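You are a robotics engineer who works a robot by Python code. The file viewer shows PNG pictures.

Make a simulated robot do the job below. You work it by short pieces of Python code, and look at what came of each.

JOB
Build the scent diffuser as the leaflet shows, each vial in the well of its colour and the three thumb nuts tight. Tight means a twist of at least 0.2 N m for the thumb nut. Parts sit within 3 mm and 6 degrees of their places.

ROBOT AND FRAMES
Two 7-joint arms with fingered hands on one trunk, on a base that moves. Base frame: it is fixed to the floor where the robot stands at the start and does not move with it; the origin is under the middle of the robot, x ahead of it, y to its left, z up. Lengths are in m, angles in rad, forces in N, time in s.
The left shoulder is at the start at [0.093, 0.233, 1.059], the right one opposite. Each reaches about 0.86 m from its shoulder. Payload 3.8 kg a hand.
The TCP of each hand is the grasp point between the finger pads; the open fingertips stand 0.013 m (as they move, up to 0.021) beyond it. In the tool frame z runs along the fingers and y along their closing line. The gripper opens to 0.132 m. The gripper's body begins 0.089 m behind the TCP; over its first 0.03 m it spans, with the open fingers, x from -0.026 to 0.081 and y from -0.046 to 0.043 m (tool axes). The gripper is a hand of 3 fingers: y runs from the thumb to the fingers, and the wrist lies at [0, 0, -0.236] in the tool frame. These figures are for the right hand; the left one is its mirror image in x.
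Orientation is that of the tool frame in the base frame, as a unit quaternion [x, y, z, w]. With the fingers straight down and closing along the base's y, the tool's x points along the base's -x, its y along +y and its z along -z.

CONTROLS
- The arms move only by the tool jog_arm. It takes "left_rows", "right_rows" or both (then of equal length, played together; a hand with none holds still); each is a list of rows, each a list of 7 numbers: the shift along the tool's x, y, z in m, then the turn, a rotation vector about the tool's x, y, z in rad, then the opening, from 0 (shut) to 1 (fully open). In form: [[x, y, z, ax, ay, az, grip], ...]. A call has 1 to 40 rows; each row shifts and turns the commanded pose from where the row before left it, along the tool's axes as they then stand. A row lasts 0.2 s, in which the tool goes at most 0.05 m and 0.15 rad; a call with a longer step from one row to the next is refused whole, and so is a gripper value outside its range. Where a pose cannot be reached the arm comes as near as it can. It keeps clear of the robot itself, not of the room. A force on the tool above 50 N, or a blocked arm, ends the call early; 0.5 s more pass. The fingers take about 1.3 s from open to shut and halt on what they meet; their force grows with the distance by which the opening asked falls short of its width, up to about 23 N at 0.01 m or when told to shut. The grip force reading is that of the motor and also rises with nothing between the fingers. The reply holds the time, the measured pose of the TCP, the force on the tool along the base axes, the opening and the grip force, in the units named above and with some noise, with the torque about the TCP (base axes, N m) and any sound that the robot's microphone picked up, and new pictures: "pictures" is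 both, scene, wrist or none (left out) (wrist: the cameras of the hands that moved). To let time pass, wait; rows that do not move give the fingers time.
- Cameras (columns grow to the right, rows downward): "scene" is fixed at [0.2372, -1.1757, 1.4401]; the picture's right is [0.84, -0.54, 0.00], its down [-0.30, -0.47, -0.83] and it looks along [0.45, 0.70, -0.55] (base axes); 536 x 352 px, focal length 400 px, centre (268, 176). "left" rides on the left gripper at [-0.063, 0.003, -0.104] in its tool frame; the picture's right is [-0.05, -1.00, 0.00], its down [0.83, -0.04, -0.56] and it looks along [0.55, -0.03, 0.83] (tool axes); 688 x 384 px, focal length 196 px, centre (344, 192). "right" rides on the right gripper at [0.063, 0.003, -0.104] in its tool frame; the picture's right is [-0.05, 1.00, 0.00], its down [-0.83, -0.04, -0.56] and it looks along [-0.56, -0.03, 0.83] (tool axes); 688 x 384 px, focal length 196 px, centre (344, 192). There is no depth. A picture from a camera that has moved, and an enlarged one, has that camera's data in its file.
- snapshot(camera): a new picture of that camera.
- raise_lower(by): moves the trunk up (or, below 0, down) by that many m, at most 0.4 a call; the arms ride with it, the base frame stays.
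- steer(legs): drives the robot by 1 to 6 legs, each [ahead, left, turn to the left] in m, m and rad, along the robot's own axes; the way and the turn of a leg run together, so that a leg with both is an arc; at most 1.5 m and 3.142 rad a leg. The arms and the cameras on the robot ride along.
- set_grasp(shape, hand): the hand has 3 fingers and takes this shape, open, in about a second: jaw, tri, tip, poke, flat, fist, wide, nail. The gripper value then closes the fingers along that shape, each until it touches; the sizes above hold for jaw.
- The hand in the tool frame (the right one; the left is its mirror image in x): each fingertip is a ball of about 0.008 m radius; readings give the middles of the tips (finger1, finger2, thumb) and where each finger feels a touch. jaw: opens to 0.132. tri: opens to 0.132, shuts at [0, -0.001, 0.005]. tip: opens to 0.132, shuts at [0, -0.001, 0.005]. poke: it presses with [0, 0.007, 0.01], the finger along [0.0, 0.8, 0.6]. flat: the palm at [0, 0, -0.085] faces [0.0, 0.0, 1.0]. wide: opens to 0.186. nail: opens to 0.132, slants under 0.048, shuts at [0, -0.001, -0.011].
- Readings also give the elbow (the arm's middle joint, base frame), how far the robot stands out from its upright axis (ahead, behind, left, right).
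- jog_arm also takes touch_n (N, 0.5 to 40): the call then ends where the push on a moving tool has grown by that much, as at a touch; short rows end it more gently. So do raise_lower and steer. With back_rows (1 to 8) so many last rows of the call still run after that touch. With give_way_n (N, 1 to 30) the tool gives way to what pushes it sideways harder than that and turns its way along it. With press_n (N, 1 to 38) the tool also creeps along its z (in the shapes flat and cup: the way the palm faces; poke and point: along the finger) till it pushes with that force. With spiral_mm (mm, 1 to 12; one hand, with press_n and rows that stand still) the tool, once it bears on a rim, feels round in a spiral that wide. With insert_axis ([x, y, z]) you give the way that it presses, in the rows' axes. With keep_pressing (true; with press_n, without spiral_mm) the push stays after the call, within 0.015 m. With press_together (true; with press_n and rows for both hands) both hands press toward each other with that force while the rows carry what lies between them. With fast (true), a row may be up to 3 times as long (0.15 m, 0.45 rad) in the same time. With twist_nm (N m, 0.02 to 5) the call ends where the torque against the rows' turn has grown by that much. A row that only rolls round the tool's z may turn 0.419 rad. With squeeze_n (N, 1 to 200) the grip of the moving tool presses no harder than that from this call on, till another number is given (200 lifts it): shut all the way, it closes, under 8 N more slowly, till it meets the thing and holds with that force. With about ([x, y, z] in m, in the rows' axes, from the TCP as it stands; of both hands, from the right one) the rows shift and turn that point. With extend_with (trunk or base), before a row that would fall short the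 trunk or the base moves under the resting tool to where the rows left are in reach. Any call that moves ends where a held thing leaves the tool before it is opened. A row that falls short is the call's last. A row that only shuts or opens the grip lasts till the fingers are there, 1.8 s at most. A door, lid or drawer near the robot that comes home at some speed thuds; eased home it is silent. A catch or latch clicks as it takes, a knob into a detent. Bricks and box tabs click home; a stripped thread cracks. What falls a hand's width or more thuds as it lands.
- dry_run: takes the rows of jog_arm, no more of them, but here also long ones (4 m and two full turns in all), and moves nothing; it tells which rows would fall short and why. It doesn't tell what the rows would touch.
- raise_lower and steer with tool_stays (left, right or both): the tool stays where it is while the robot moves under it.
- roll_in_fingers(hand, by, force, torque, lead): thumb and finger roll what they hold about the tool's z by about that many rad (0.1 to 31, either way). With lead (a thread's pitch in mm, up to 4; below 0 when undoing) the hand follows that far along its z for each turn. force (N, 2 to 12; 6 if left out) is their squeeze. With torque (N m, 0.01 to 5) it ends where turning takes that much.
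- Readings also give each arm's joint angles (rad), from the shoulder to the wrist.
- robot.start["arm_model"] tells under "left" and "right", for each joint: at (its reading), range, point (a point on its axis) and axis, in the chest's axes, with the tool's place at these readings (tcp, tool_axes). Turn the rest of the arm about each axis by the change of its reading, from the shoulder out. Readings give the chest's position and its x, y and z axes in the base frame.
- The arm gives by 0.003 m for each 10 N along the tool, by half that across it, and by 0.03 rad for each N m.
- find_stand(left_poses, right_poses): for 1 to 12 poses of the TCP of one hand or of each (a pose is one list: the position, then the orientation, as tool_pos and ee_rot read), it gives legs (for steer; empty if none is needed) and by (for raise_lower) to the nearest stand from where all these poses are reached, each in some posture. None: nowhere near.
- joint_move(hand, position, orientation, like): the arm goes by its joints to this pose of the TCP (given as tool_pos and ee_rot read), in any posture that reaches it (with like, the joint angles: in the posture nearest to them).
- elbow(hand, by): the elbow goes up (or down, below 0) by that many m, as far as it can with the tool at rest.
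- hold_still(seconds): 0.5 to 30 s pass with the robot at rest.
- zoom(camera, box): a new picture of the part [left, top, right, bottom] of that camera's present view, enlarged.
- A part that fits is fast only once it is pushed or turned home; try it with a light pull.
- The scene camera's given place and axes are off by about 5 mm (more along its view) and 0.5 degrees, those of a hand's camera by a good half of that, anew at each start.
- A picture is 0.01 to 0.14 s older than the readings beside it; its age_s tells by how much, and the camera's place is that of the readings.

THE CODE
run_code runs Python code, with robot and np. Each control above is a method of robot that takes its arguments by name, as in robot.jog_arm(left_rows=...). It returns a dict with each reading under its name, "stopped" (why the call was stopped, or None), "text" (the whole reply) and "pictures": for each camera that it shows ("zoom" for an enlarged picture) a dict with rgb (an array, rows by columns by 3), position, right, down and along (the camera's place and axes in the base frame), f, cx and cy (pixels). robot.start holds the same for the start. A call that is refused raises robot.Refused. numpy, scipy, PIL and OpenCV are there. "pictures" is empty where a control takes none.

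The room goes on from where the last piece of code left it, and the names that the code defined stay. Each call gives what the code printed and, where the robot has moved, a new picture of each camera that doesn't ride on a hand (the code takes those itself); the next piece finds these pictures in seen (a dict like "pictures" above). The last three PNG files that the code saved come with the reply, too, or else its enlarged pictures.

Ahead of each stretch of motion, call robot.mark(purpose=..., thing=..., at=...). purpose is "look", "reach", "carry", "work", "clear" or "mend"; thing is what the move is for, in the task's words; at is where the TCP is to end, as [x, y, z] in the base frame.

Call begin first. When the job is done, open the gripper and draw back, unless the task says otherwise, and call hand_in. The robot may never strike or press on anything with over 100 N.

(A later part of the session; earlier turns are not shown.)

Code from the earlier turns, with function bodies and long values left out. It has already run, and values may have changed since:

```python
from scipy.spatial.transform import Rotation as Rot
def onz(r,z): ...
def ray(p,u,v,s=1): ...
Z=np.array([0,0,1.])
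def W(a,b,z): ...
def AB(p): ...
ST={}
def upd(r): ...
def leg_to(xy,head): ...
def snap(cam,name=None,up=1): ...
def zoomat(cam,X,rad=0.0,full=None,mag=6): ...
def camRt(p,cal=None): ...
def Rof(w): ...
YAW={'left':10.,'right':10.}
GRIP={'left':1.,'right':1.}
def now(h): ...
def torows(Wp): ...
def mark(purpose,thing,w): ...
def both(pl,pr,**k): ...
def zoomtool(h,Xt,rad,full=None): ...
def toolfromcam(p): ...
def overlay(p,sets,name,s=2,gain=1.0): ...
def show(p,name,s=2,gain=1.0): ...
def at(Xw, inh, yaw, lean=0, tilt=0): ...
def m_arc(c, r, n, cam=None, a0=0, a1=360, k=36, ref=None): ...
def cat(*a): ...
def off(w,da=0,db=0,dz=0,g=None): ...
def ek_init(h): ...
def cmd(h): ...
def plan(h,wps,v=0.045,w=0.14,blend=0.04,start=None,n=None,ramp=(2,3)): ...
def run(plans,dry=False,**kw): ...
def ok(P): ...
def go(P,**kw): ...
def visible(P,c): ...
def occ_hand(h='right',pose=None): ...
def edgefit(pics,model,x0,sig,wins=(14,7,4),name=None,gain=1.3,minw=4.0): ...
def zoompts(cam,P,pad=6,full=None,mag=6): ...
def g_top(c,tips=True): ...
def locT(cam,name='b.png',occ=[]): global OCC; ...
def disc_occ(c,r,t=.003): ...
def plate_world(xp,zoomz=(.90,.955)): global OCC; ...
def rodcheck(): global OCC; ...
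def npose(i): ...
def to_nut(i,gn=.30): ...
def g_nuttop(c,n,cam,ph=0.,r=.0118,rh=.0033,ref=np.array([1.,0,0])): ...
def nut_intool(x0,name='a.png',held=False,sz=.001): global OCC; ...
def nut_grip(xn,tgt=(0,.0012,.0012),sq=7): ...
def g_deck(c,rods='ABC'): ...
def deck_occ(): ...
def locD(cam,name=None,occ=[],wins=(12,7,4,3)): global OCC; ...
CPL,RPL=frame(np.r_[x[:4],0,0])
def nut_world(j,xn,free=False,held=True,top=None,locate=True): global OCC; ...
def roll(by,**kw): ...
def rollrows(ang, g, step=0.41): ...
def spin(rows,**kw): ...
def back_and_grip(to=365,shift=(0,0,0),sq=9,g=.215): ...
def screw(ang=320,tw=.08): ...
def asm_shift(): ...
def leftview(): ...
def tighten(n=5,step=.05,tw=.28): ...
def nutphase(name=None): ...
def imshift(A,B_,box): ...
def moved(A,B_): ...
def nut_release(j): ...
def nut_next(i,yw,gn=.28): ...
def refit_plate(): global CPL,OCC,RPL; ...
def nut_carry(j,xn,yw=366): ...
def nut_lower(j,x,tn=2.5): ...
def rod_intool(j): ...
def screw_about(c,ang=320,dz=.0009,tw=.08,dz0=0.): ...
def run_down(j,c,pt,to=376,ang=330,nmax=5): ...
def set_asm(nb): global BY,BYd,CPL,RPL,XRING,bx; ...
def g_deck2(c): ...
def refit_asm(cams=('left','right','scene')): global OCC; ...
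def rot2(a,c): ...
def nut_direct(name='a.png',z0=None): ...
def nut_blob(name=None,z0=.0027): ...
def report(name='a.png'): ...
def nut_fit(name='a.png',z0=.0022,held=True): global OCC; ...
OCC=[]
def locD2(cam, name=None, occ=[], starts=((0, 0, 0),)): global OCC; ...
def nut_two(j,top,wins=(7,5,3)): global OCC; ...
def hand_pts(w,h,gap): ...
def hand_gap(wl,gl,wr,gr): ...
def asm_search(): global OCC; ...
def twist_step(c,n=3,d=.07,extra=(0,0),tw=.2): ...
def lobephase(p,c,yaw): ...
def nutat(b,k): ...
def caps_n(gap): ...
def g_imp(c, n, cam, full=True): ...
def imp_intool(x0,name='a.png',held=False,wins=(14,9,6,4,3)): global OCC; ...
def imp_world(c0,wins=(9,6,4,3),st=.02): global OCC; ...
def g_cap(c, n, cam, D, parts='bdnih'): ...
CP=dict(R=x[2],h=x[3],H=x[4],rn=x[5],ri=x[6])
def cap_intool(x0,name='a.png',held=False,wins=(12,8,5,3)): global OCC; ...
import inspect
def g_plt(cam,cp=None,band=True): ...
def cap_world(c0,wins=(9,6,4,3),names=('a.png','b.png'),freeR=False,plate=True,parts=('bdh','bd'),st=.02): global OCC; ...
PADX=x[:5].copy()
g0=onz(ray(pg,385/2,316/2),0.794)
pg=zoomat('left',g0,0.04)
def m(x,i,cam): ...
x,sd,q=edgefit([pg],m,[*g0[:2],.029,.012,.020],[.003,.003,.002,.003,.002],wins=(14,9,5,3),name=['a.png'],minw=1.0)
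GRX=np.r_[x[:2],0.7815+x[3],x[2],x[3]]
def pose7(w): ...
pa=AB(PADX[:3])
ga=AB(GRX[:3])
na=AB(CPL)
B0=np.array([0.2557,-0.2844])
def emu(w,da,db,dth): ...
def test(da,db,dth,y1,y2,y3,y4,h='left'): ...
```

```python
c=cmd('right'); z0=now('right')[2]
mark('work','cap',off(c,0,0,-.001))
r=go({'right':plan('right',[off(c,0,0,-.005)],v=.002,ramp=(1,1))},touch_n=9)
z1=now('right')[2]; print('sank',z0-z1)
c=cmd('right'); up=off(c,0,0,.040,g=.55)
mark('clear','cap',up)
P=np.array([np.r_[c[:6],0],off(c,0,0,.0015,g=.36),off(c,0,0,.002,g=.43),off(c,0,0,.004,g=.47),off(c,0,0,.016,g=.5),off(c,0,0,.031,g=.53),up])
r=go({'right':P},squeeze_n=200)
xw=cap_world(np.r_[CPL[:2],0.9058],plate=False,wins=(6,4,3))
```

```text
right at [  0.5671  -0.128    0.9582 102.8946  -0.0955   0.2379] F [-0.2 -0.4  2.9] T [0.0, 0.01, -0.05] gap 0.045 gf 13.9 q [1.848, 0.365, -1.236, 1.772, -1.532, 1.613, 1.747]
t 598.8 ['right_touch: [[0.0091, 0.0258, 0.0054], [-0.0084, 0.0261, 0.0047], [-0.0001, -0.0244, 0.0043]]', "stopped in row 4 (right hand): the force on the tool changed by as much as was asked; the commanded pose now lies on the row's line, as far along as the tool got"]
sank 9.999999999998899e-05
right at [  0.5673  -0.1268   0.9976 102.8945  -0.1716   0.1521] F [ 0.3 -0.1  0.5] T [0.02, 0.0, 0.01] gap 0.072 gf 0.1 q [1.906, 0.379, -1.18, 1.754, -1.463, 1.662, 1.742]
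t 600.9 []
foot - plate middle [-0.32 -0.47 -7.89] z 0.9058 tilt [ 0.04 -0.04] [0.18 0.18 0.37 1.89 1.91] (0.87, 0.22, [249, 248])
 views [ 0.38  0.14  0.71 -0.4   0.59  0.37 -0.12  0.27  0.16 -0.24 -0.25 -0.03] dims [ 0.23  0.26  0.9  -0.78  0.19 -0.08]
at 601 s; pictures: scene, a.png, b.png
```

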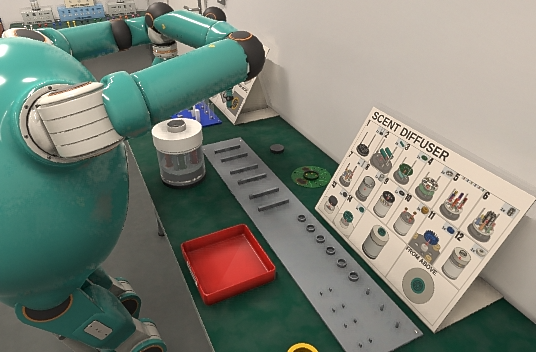

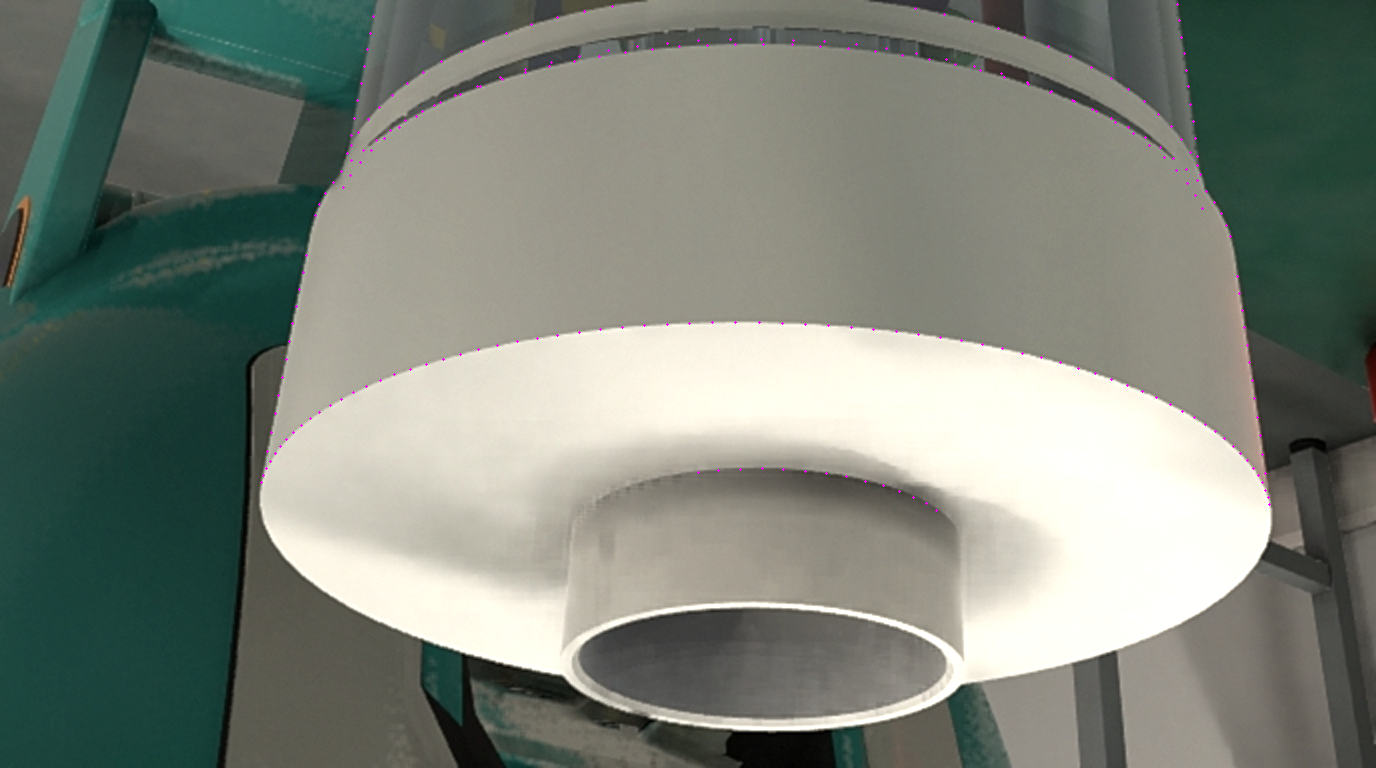

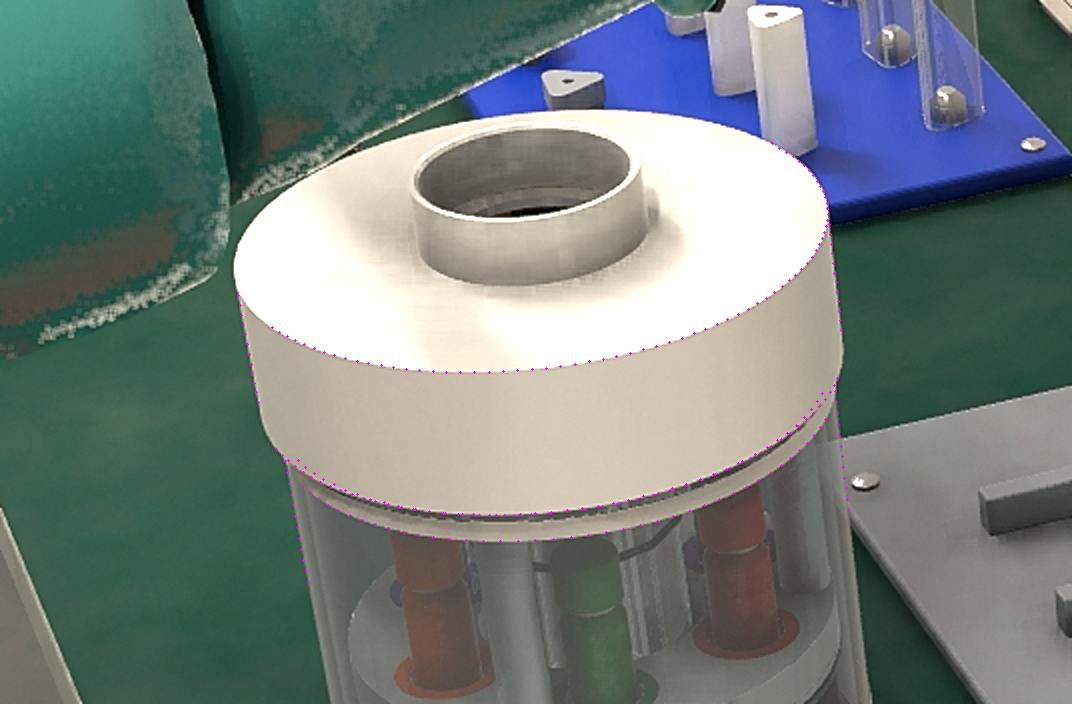

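```python
CAPF=xw[:3].copy(); CP['R']=.0682; CP['h']=.0363
NK=CAPF+Z*CP['H']
pn=[zoomat('right',NK-Z*.008,.036),zoomat('left',NK,.03),zoomat('scene',NK,.03)]
RT=[camRt(p) for p in pn]
def m(x,i,cam):
    c=x[:3]; G=[m_arc(c,x[3],Z,cam,k=60),m_arc(c,x[4],Z,cam,k=60)]
    if i!=1: G+=[m_arc(c-Z*x[5],x[6],Z,cam,150 if i else 100,210 if i else 260,k=30),m_arc(c-Z*x[5],x[7],Z,cam,165 if i else 70,195 if i else 290,k=30)]
    P,N,T_=cat(*G); R,t=RT[i]; y=x[8+6*i:14+6*i]
    return t+((P-t)@R-y[:3])@Rot.from_rotvec(y[3:]).as_matrix()@R.T,N,T_
x0=np.r_[NK,.026,.0245,.014,.024,.020,np.zeros(18)]
for i,nm in((0,'a.png'),(2,'b.png')): overlay(pn[i],[m(x0,i,RT[i][1])[0]],nm)
```

```text
at 601 s; pictures: a.png, b.png
```

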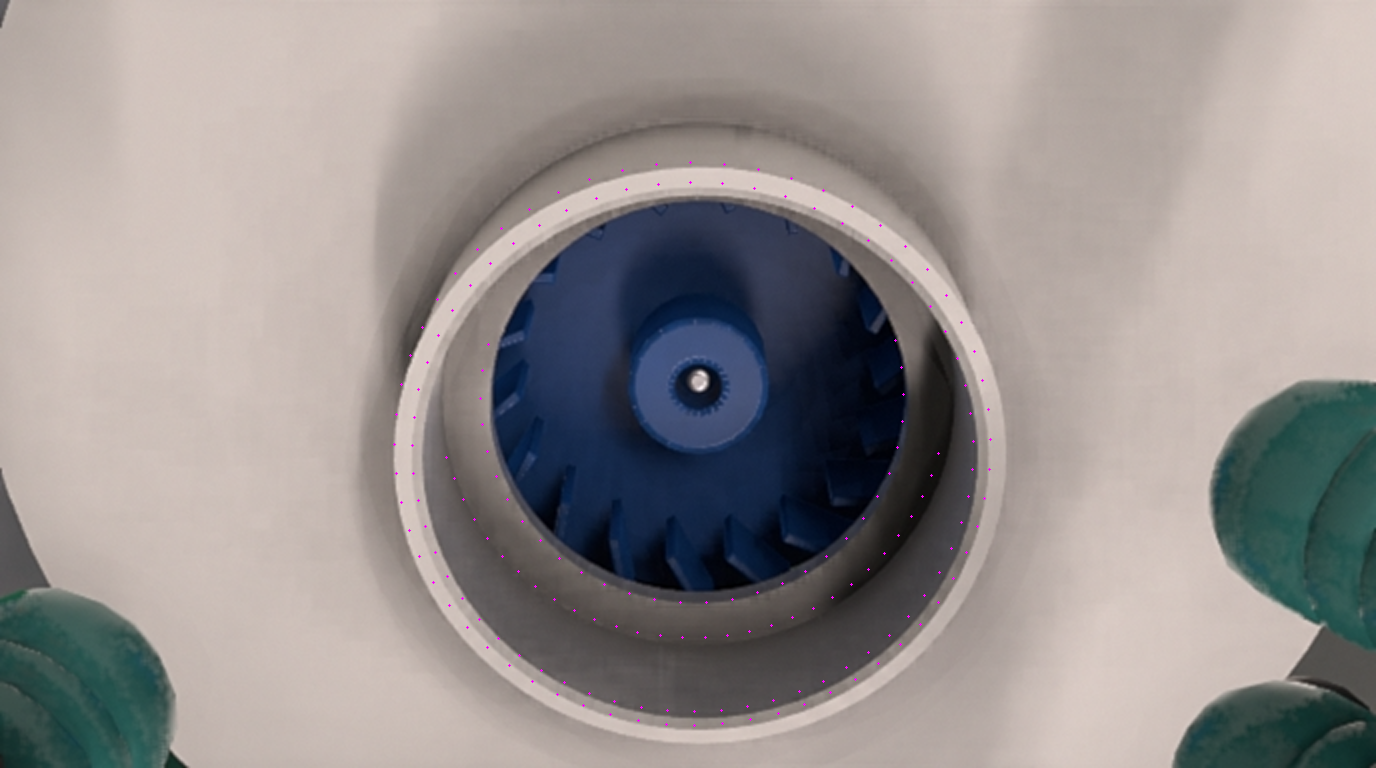

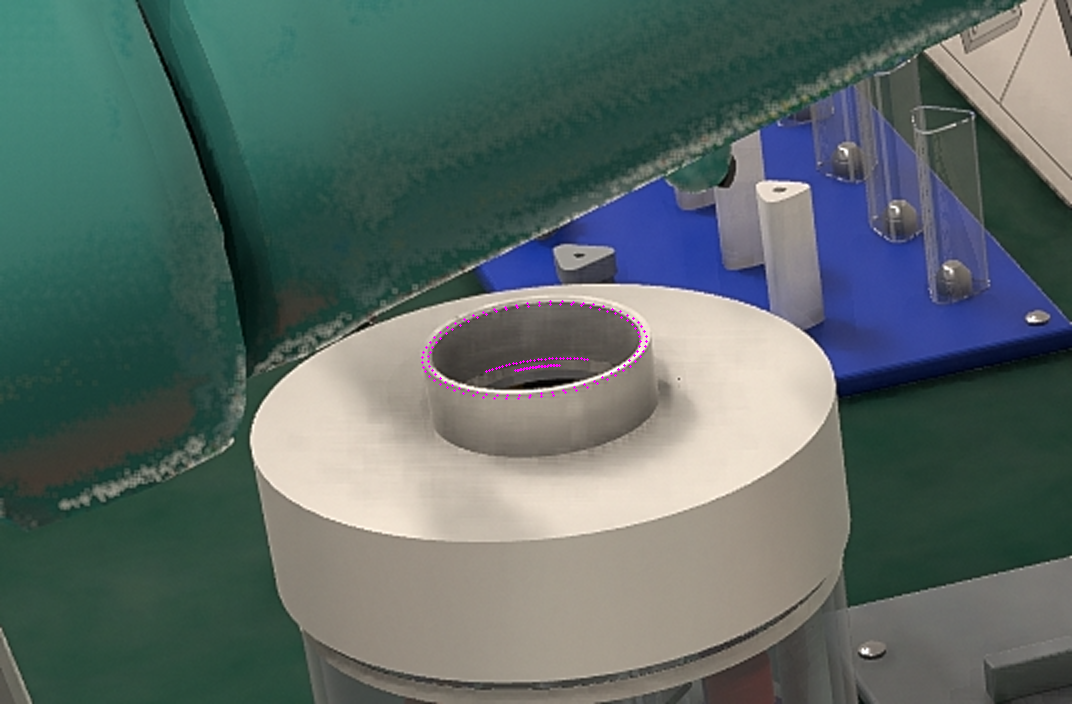

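```python
def m(x,i,cam):
    c=x[:3]; G=[m_arc(c,x[3],Z,cam,k=60),m_arc(c,x[4],Z,cam,k=60)]
    if i==0: G+=[m_arc(c-Z*x[5],x[6],Z,cam,100,260,k=30),m_arc(c-Z*x[5],x[7],Z,cam,40,100,k=15),m_arc(c-Z*x[5],x[7],Z,cam,260,320,k=15),m_arc(c-Z*x[5],x[7],Z,cam,150,210,k=15)]
    P,N,T_=cat(*G); R,t=RT[i]; y=x[8+6*i:14+6*i]
    return t+((P-t)@R-y[:3])@Rot.from_rotvec(y[3:]).as_matrix()@R.T,N,T_
x0=np.r_[NK+Z*.0005,.0261,.0247,.014,.024,.020,-.0007,-.0009,0,0,0,0,np.zeros(12)]
x,sd,q=edgefit(pn,m,x0,[.001]*3+[.0003,.0005,.002,.0005,.001]+([.001]*3+[.0016]*3)*3,wins=(4,3,3),name=['a.png','b.png',None],minw=.8)
print(AB(x[:3]),x[3:8],(sd[:8]*1000).round(2),q,(x[8:]*1000).round(1)); NKX=x[:8].copy()
```

```text
[ 0.5652 -0.1285  0.9588] [0.0262 0.024  0.0154 0.0242 0.0197] [0.62 0.61 0.61 0.1  0.09 0.25 0.13 0.09] (0.65, 0.35, [195, 120, 120]) [-0.5 -0.8  0.7 -0.1  0.1  0.1  0.4 -0.1 -0.2 -1.3  0.3 -0.  -0.1  0.1 -0.   0.  -0.4  0. ]
at 601 s; pictures: a.png, b.png
```

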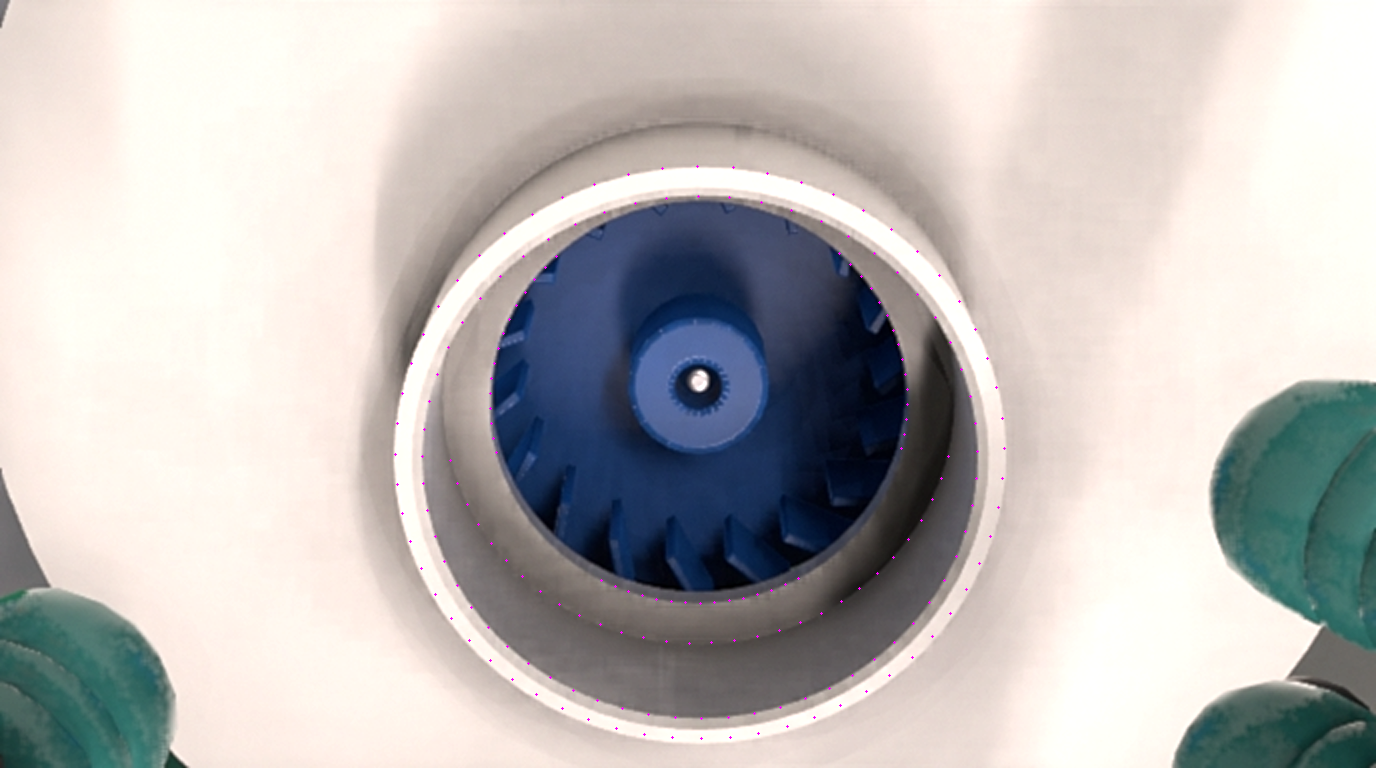

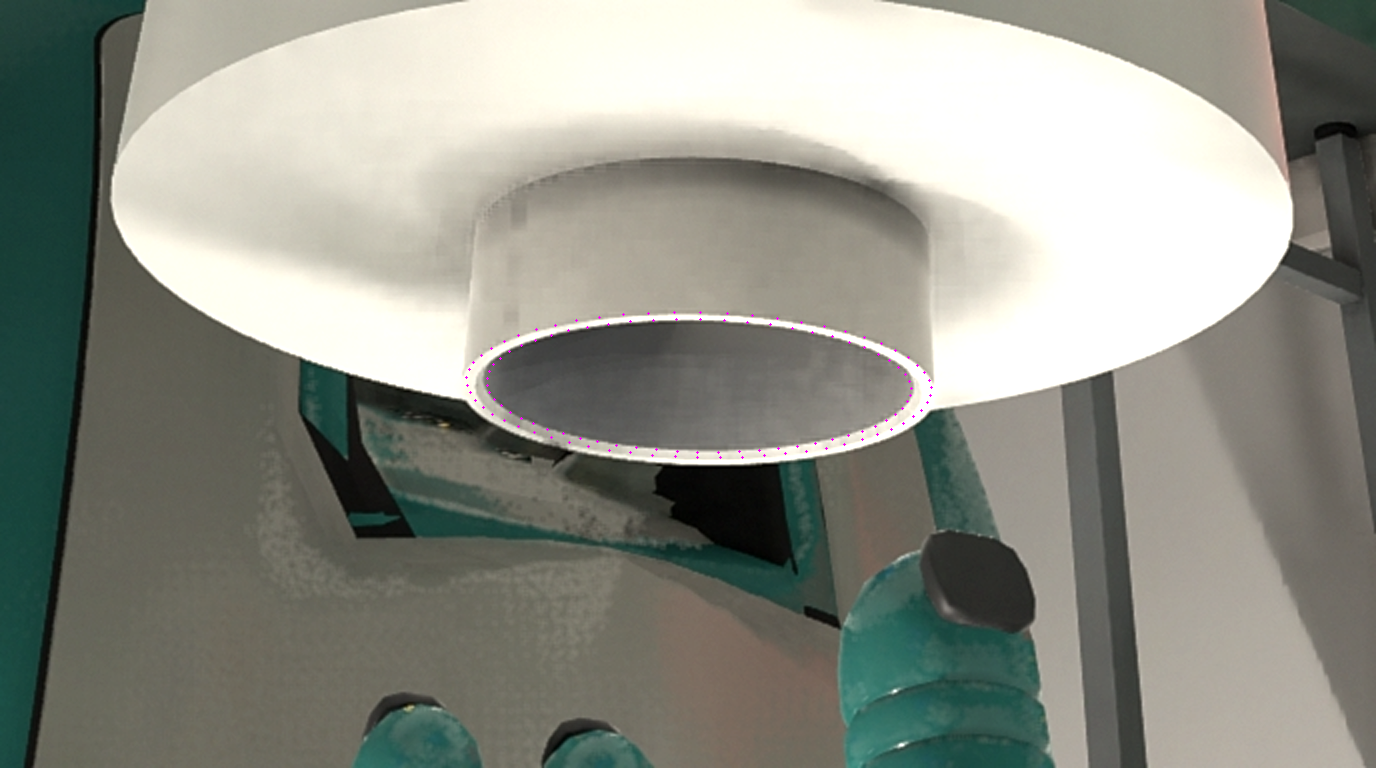

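```python
YP=20
PRE=np.r_[pa[:2],0.830,YP,0,0]
mark('reach','filter pad',np.r_[pa[:2],0.797])
r=upd(robot.set_grasp(shape='tip',hand='left')); GRIP['left']=1
r=upd(robot.steer(legs=[[0,0,float(np.radians(-12))]])); print(r['stopped'],ST['robot x, y, heading'])
for h in('left','right'): YAW[h]-=12; ek_init(h); print(h,now(h))
# witness pose for the right camera
na=AB(NKX[:3])
for d,z,tl in((.17,.985,-14),(.17,.975,-14),(.16,.98,-18)):
    az=np.radians(-88); w=np.r_[na[0]+d*np.cos(az),na[1]+d*np.sin(az),z,92,0,tl]
    R=Rof(w); p=W(*w[:3]); cam=p+R@[.063,.003,-.104]; 
    A=np.array([[-0.05,1,0],[-.83,-.04,-.56],[-.56,-.03,.83]])
    out=[]
    for X in(NKX[:3],NKX[:3]+Z*.025,CAPF):
        q=A@(R.T@(X-cam)); out.append((round(344+196*q[0]/q[2]),round(192+196*q[1]/q[2])))
    print(w,'cam',AB(cam),out,hand_gap(np.r_[na[:2],.965,YP,0,0],.06,w,.132))
```

```text
None [0.2271, -0.3063, -0.133]
left [ 0.7572 -0.1059  0.9529 27.9676  0.0364 14.2861]
right [ 0.5936 -0.195   0.9965 90.8941 -0.0773  0.0845]
[  0.5711  -0.2984   0.985   92.       0.     -14.    ] cam [ 0.5711 -0.3848  1.0707] [(350, 257), (351, 276), (349, 224)] 0.10391147530368448
[  0.5711  -0.2984   0.975   92.       0.     -14.    ] cam [ 0.5711 -0.3848  1.0607] [(350, 265), (351, 285), (349, 230)] 0.10395273421579303
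[  0.5708  -0.2884   0.98    92.       0.     -18.    ] cam [ 0.571  -0.3805  1.0594] [(350, 249), (350, 268), (348, 215)] 0.10313829826852
at 603 s; pictures: scene
```

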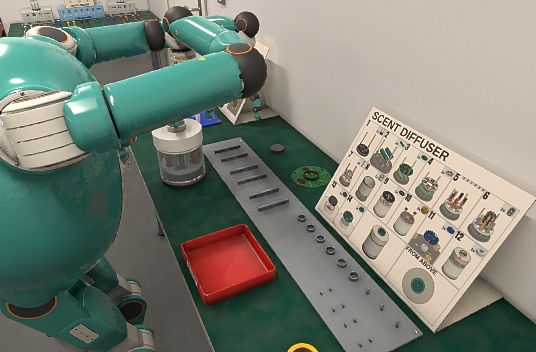

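```python
WITR=np.r_[.571,-.282,.982,92,0,-14]
PRE=np.r_[pa[:2],0.818,YP,0,0]
P=both([np.r_[pa[:2],.86,YP,0,0,.55],np.r_[PRE,.5]],[np.r_[WITR,1.]],blend=.04)
print(len(P['left']))
r=go(P)
pp=[zoomat('left',PADX[:3],.04),zoomat('scene',PADX[:3],.035)]
for p,nm in zip(pp,'ab'): overlay(p,[m_arc(PADX[:3],.0234,Z,camRt(p)[1])[0]],nm+'.png',gain=1.2)
show(snap('right'),'c.png')
```

```text
8
left at [ 0.8893 -0.1116  0.8183 20.0085 -0.1137 -0.014 ] F [0.5 0.6 0. ] T [0.01, 0.0, -0.03] gap 0.0712 gf 0.1 q [1.494, 0.592, -1.124, 0.812, -1.782, 1.461, -0.688]
right at [  0.5713  -0.2818   0.9815  91.8971   0.1443 -14.1546] F [-0.3 -0.5 -0.1] T [-0.02, 0.0, 0.0] gap 0.1319 gf 0.0 q [1.655, 0.77, -1.063, 2.213, -1.534, 1.477, 1.733]
t 605.0 []
at 605 s; pictures: scene, a.png, b.png, c.png
```

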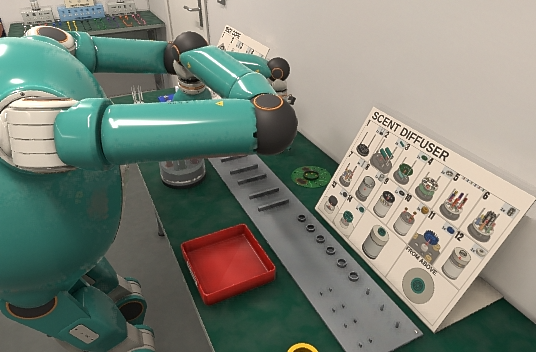

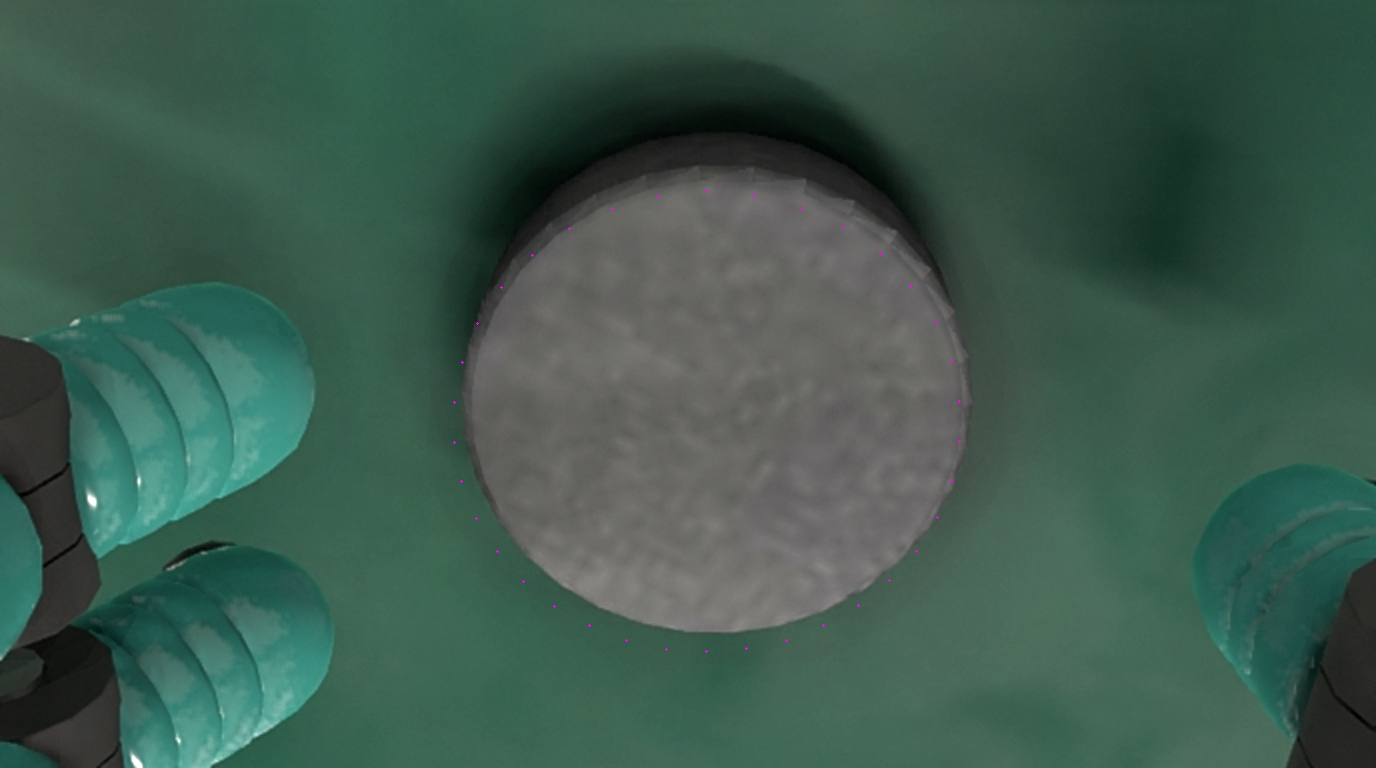

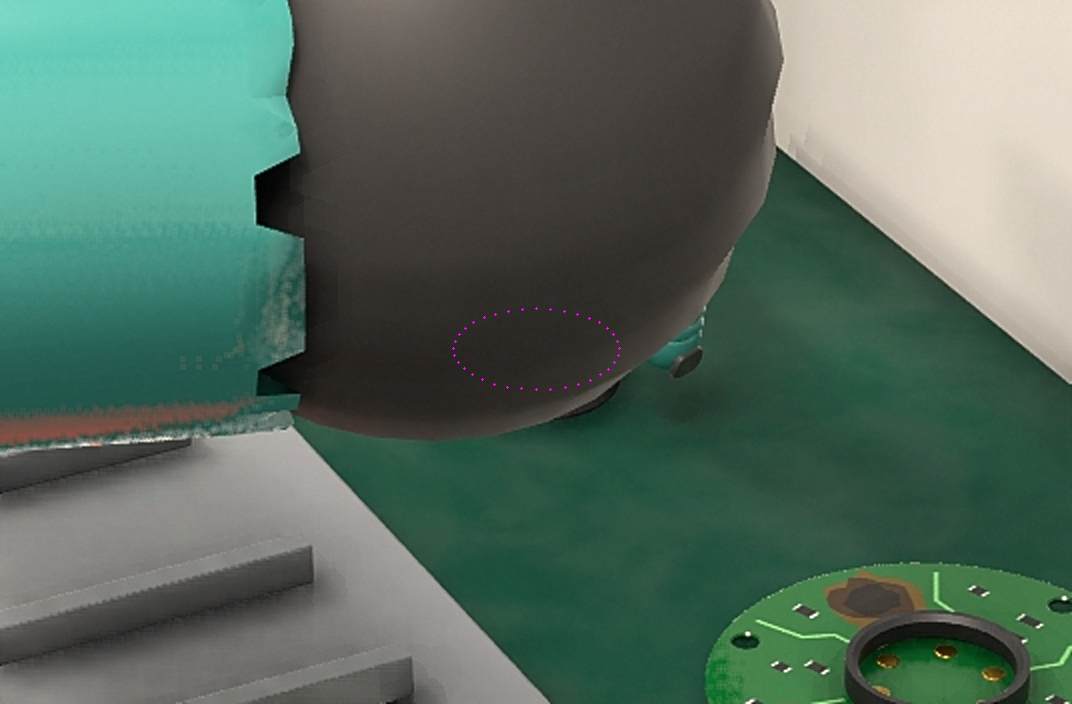

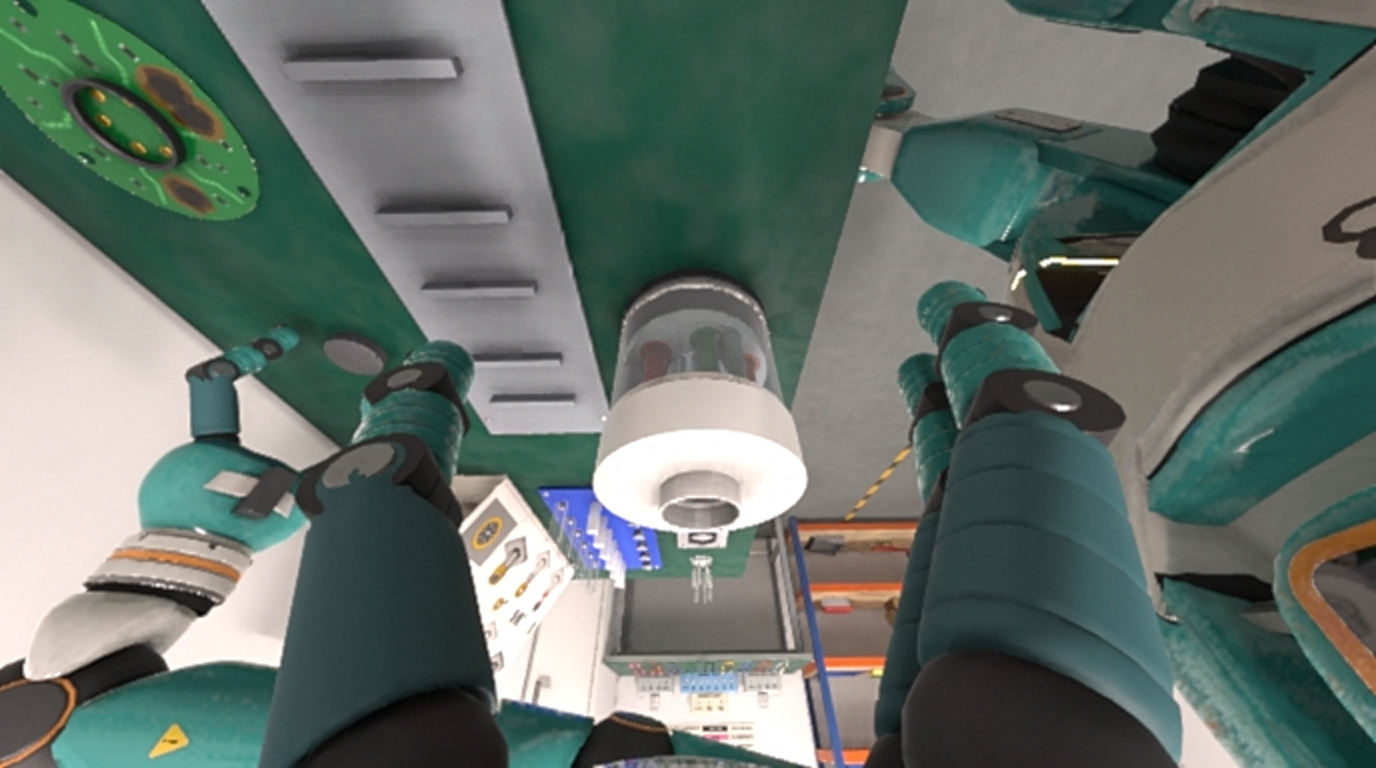

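```python
PD={'R':.0234,'t':.0100,'c':.0007}
def g_pad(c,n,cam,top=True,bot=True):
    # c: middle of the pad's top face
    G=[]
    if top: G.append(m_arc(c-n*PD['c'],PD['R'],n,cam,k=80))
    if bot: G.append(m_arc(c-n*(PD['t']-PD['c']),PD['R'],n,cam,-60,60,k=36))
    return cat(*G)
def pad_intool(x0,name='a.png',held=False,wins=(14,9,5,3)):
    global OCC
    pr=zoomtool('left',np.array(x0[:3]),.035); cam=camRt(pr)[1]; OCC=occ_hand('left',pose=(np.zeros(3),np.eye(3)))
    def m(x,i,cam):
        n=np.array([x[3],x[4],-1.]); n/=np.linalg.norm(n); return g_pad(x[:3],n,cam)
    x,sd,q=edgefit([pr],m,[*x0[:3],0,0],[.002,.002,.002]+[.05 if held else .004]*2,wins=wins,minw=0.8)
    if name: Pm=m(x,0,cam)[0]; overlay(pr,[Pm[visible(Pm,cam)]],name,gain=1.3)
    OCC=[]; print('pad top in tool',x[:3],np.degrees(x[3:5]).round(2),(sd*1000).round(2),q); return x
xp=pad_intool([-.002,-.001,.0265])
pt,Rt=toolfromcam(snap('left')); print(AB(pt),AB(pt+Rt@xp[:3]),cmd('left'),ST['left_fingertips'])
```

```text
pad top in tool [-0.0014  0.0009  0.0263] [ 0.03 -0.  ] [0.1  0.06 0.24 3.59 3.68] (0.58, 0.57, [116])
[ 0.8906 -0.1134  0.8175] [ 0.8916 -0.1119  0.7912] [ 0.8893 -0.1116  0.8181 20.0079 -0.0573 -0.0159] [[-0.012, 0.0408, 0.0041], [0.0121, 0.0408, 0.005], [-0.0002, -0.0473, 0.0047]]
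at 605 s; pictures: a.png
```

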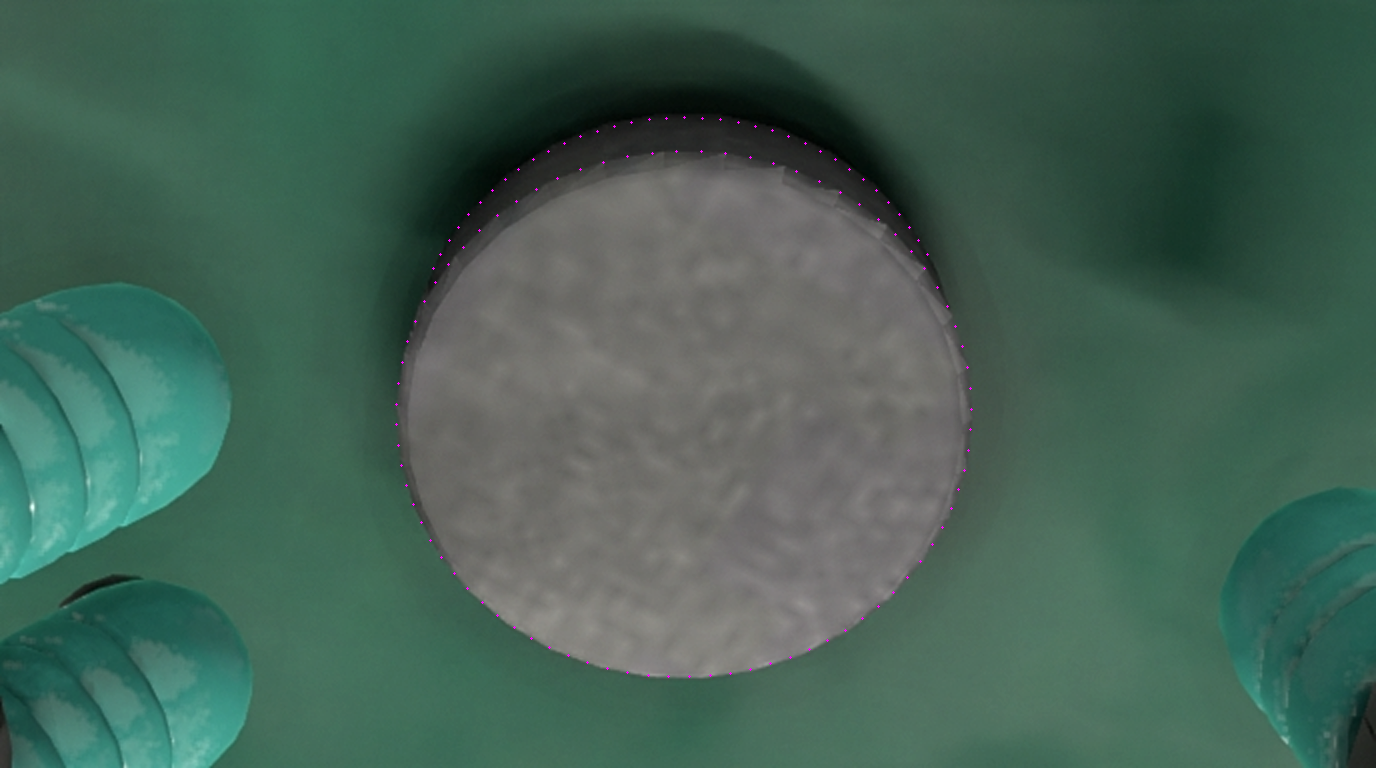

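```python
c=cmd('left'); R=Rof(c)
d=AB(W(*c[:3])+R@[xp[0],xp[1]-.0012,0])-c[:3]
w1=off(c,d[0],d[1],-.008,g=.46); w2=off(c,d[0],d[1],-.0213,g=.44)
r=go({'left':plan('left',[w1,w2],v=.008,blend=.003)},touch_n=2.5)
xp=pad_intool([0,.0012,.005],wins=(10,7,5,3))
print(ST['left_fingertips'])
```

```text
left at [ 0.8934 -0.1117  0.7981 20.1363 -0.1138 -0.0141] F [ 0.7 -0.3  0. ] T [-0.01, -0.02, -0.01] gap 0.0583 gf 0.0 q [1.482, 0.55, -1.133, 0.728, -1.787, 1.421, -0.731]
t 606.5 []
pad top in tool [0.0022 0.0008 0.0054] [0.05 0.01] [0.12 0.06 0.21 3.48 3.54] (0.58, 0.6, [116])
[[-0.0122, 0.0368, 0.005], [0.0117, 0.0368, 0.005], [0.0006, -0.0382, 0.0042]]
at 607 s; pictures: scene, a.png
```

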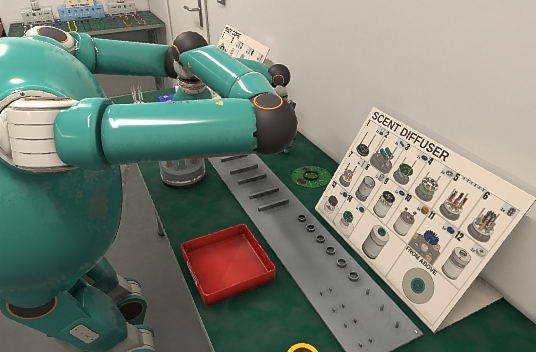

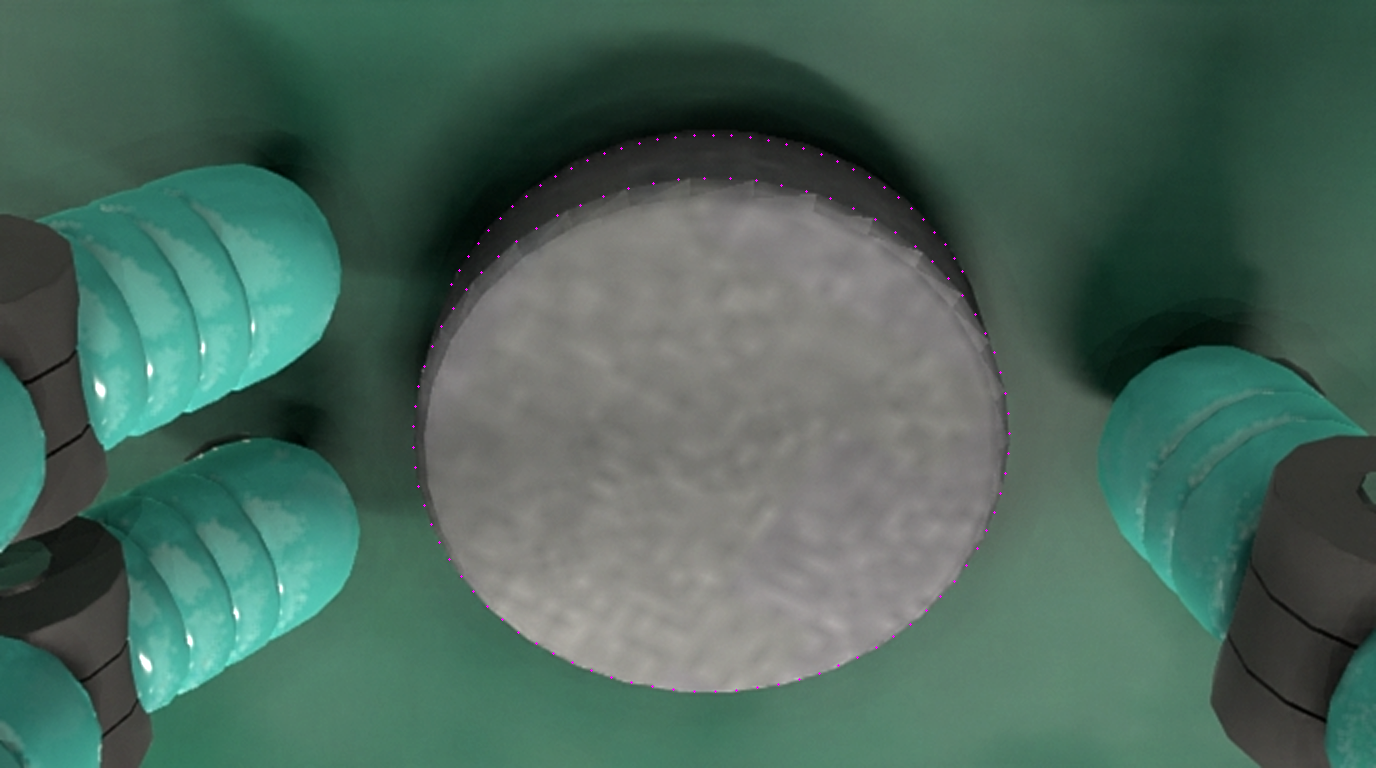

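```python
c=cmd('left'); R=Rof(c)
d=AB(W(*c[:3])+R@[.0018,0,0])-c[:3]
w=off(c,d[0],d[1],-.0003)
P=np.array([np.r_[c[:6],GRIP['left']],np.r_[w[:6],.42],np.r_[w[:6],0]])
r=go({'left':P},squeeze_n=6)
xp=pad_intool([0,.0012,.005],held=True,wins=(10,7,5,3))
print(ST['left_fingertips'])
```

```text
left at [ 0.891  -0.1111  0.7965 20.1363 -0.1138 -0.0141] F [ 0.8 -0.3 -0.1] T [-0.02, -0.01, 0.01] gap 0.0377 gf 5.4 q [1.478, 0.559, -1.133, 0.752, -1.789, 1.422, -0.716]
t 608.0 ['left_touch: [[-0.0094, 0.0214, 0.0056], [0.0091, 0.0227, 0.0069], [0.0001, -0.0214, 0.0052]]']
pad top in tool [-0.0005  0.0013  0.0047] [0.9  0.23] [ 0.15  0.09  0.36  7.64 10.05] (0.59, 0.71, [92])
[[-0.0122, 0.0271, 0.0052], [0.0119, 0.0278, 0.0056], [-0.0001, -0.0282, 0.0037]]
at 608 s; pictures: scene, a.png
```

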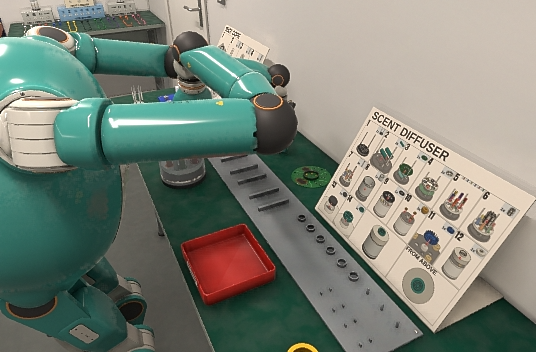

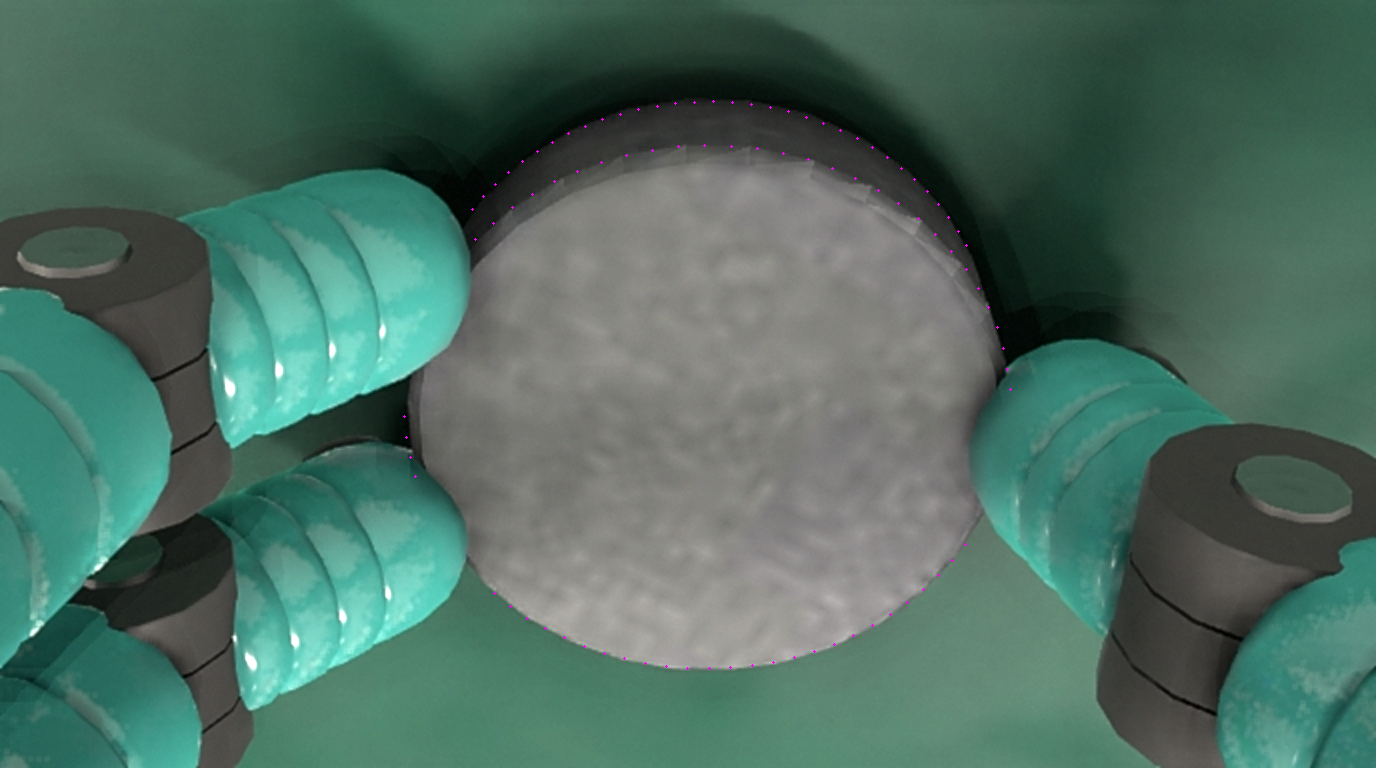

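```python
c=cmd('left')
HOV=at(np.r_[na[:2],NKX[2]+.007+PD['t']],xp[:3],YP)
mark('carry','filter pad',off(HOV,0,0,-.010))
r=go({'left':plan('left',[off(c,0,0,.03)],v=.014,ramp=(2,1))})
xp=pad_intool(xp[:3],held=True,wins=(8,5,3))
print(ST['left_fingertips'])
show(zoomat('right',W(*off(now('left'),0,0,-.01)[:3]),.04),'b.png',gain=1.3)
```

```text
left at [ 0.891  -0.1115  0.8279 20.1363 -0.1138 -0.0141] F [ 0.3 -0.1 -0.1] T [0.01, 0.0, -0.03] gap 0.0377 gf 5.8 q [1.508, 0.602, -1.124, 0.819, -1.773, 1.475, -0.684]
t 609.4 ['left_touch: [[-0.009, 0.0218, 0.0049], [0.01, 0.0225, 0.006], [0.0, -0.0212, 0.0053]]']
pad top in tool [-0.0006  0.0014  0.0047] [0.73 0.34] [ 0.15  0.1   0.36  9.03 10.89] (0.58, 0.57, [92])
[[-0.0122, 0.0271, 0.0052], [0.0119, 0.0278, 0.0056], [0.0005, -0.0273, 0.0035]]
at 609 s; pictures: scene, a.png, b.png
```

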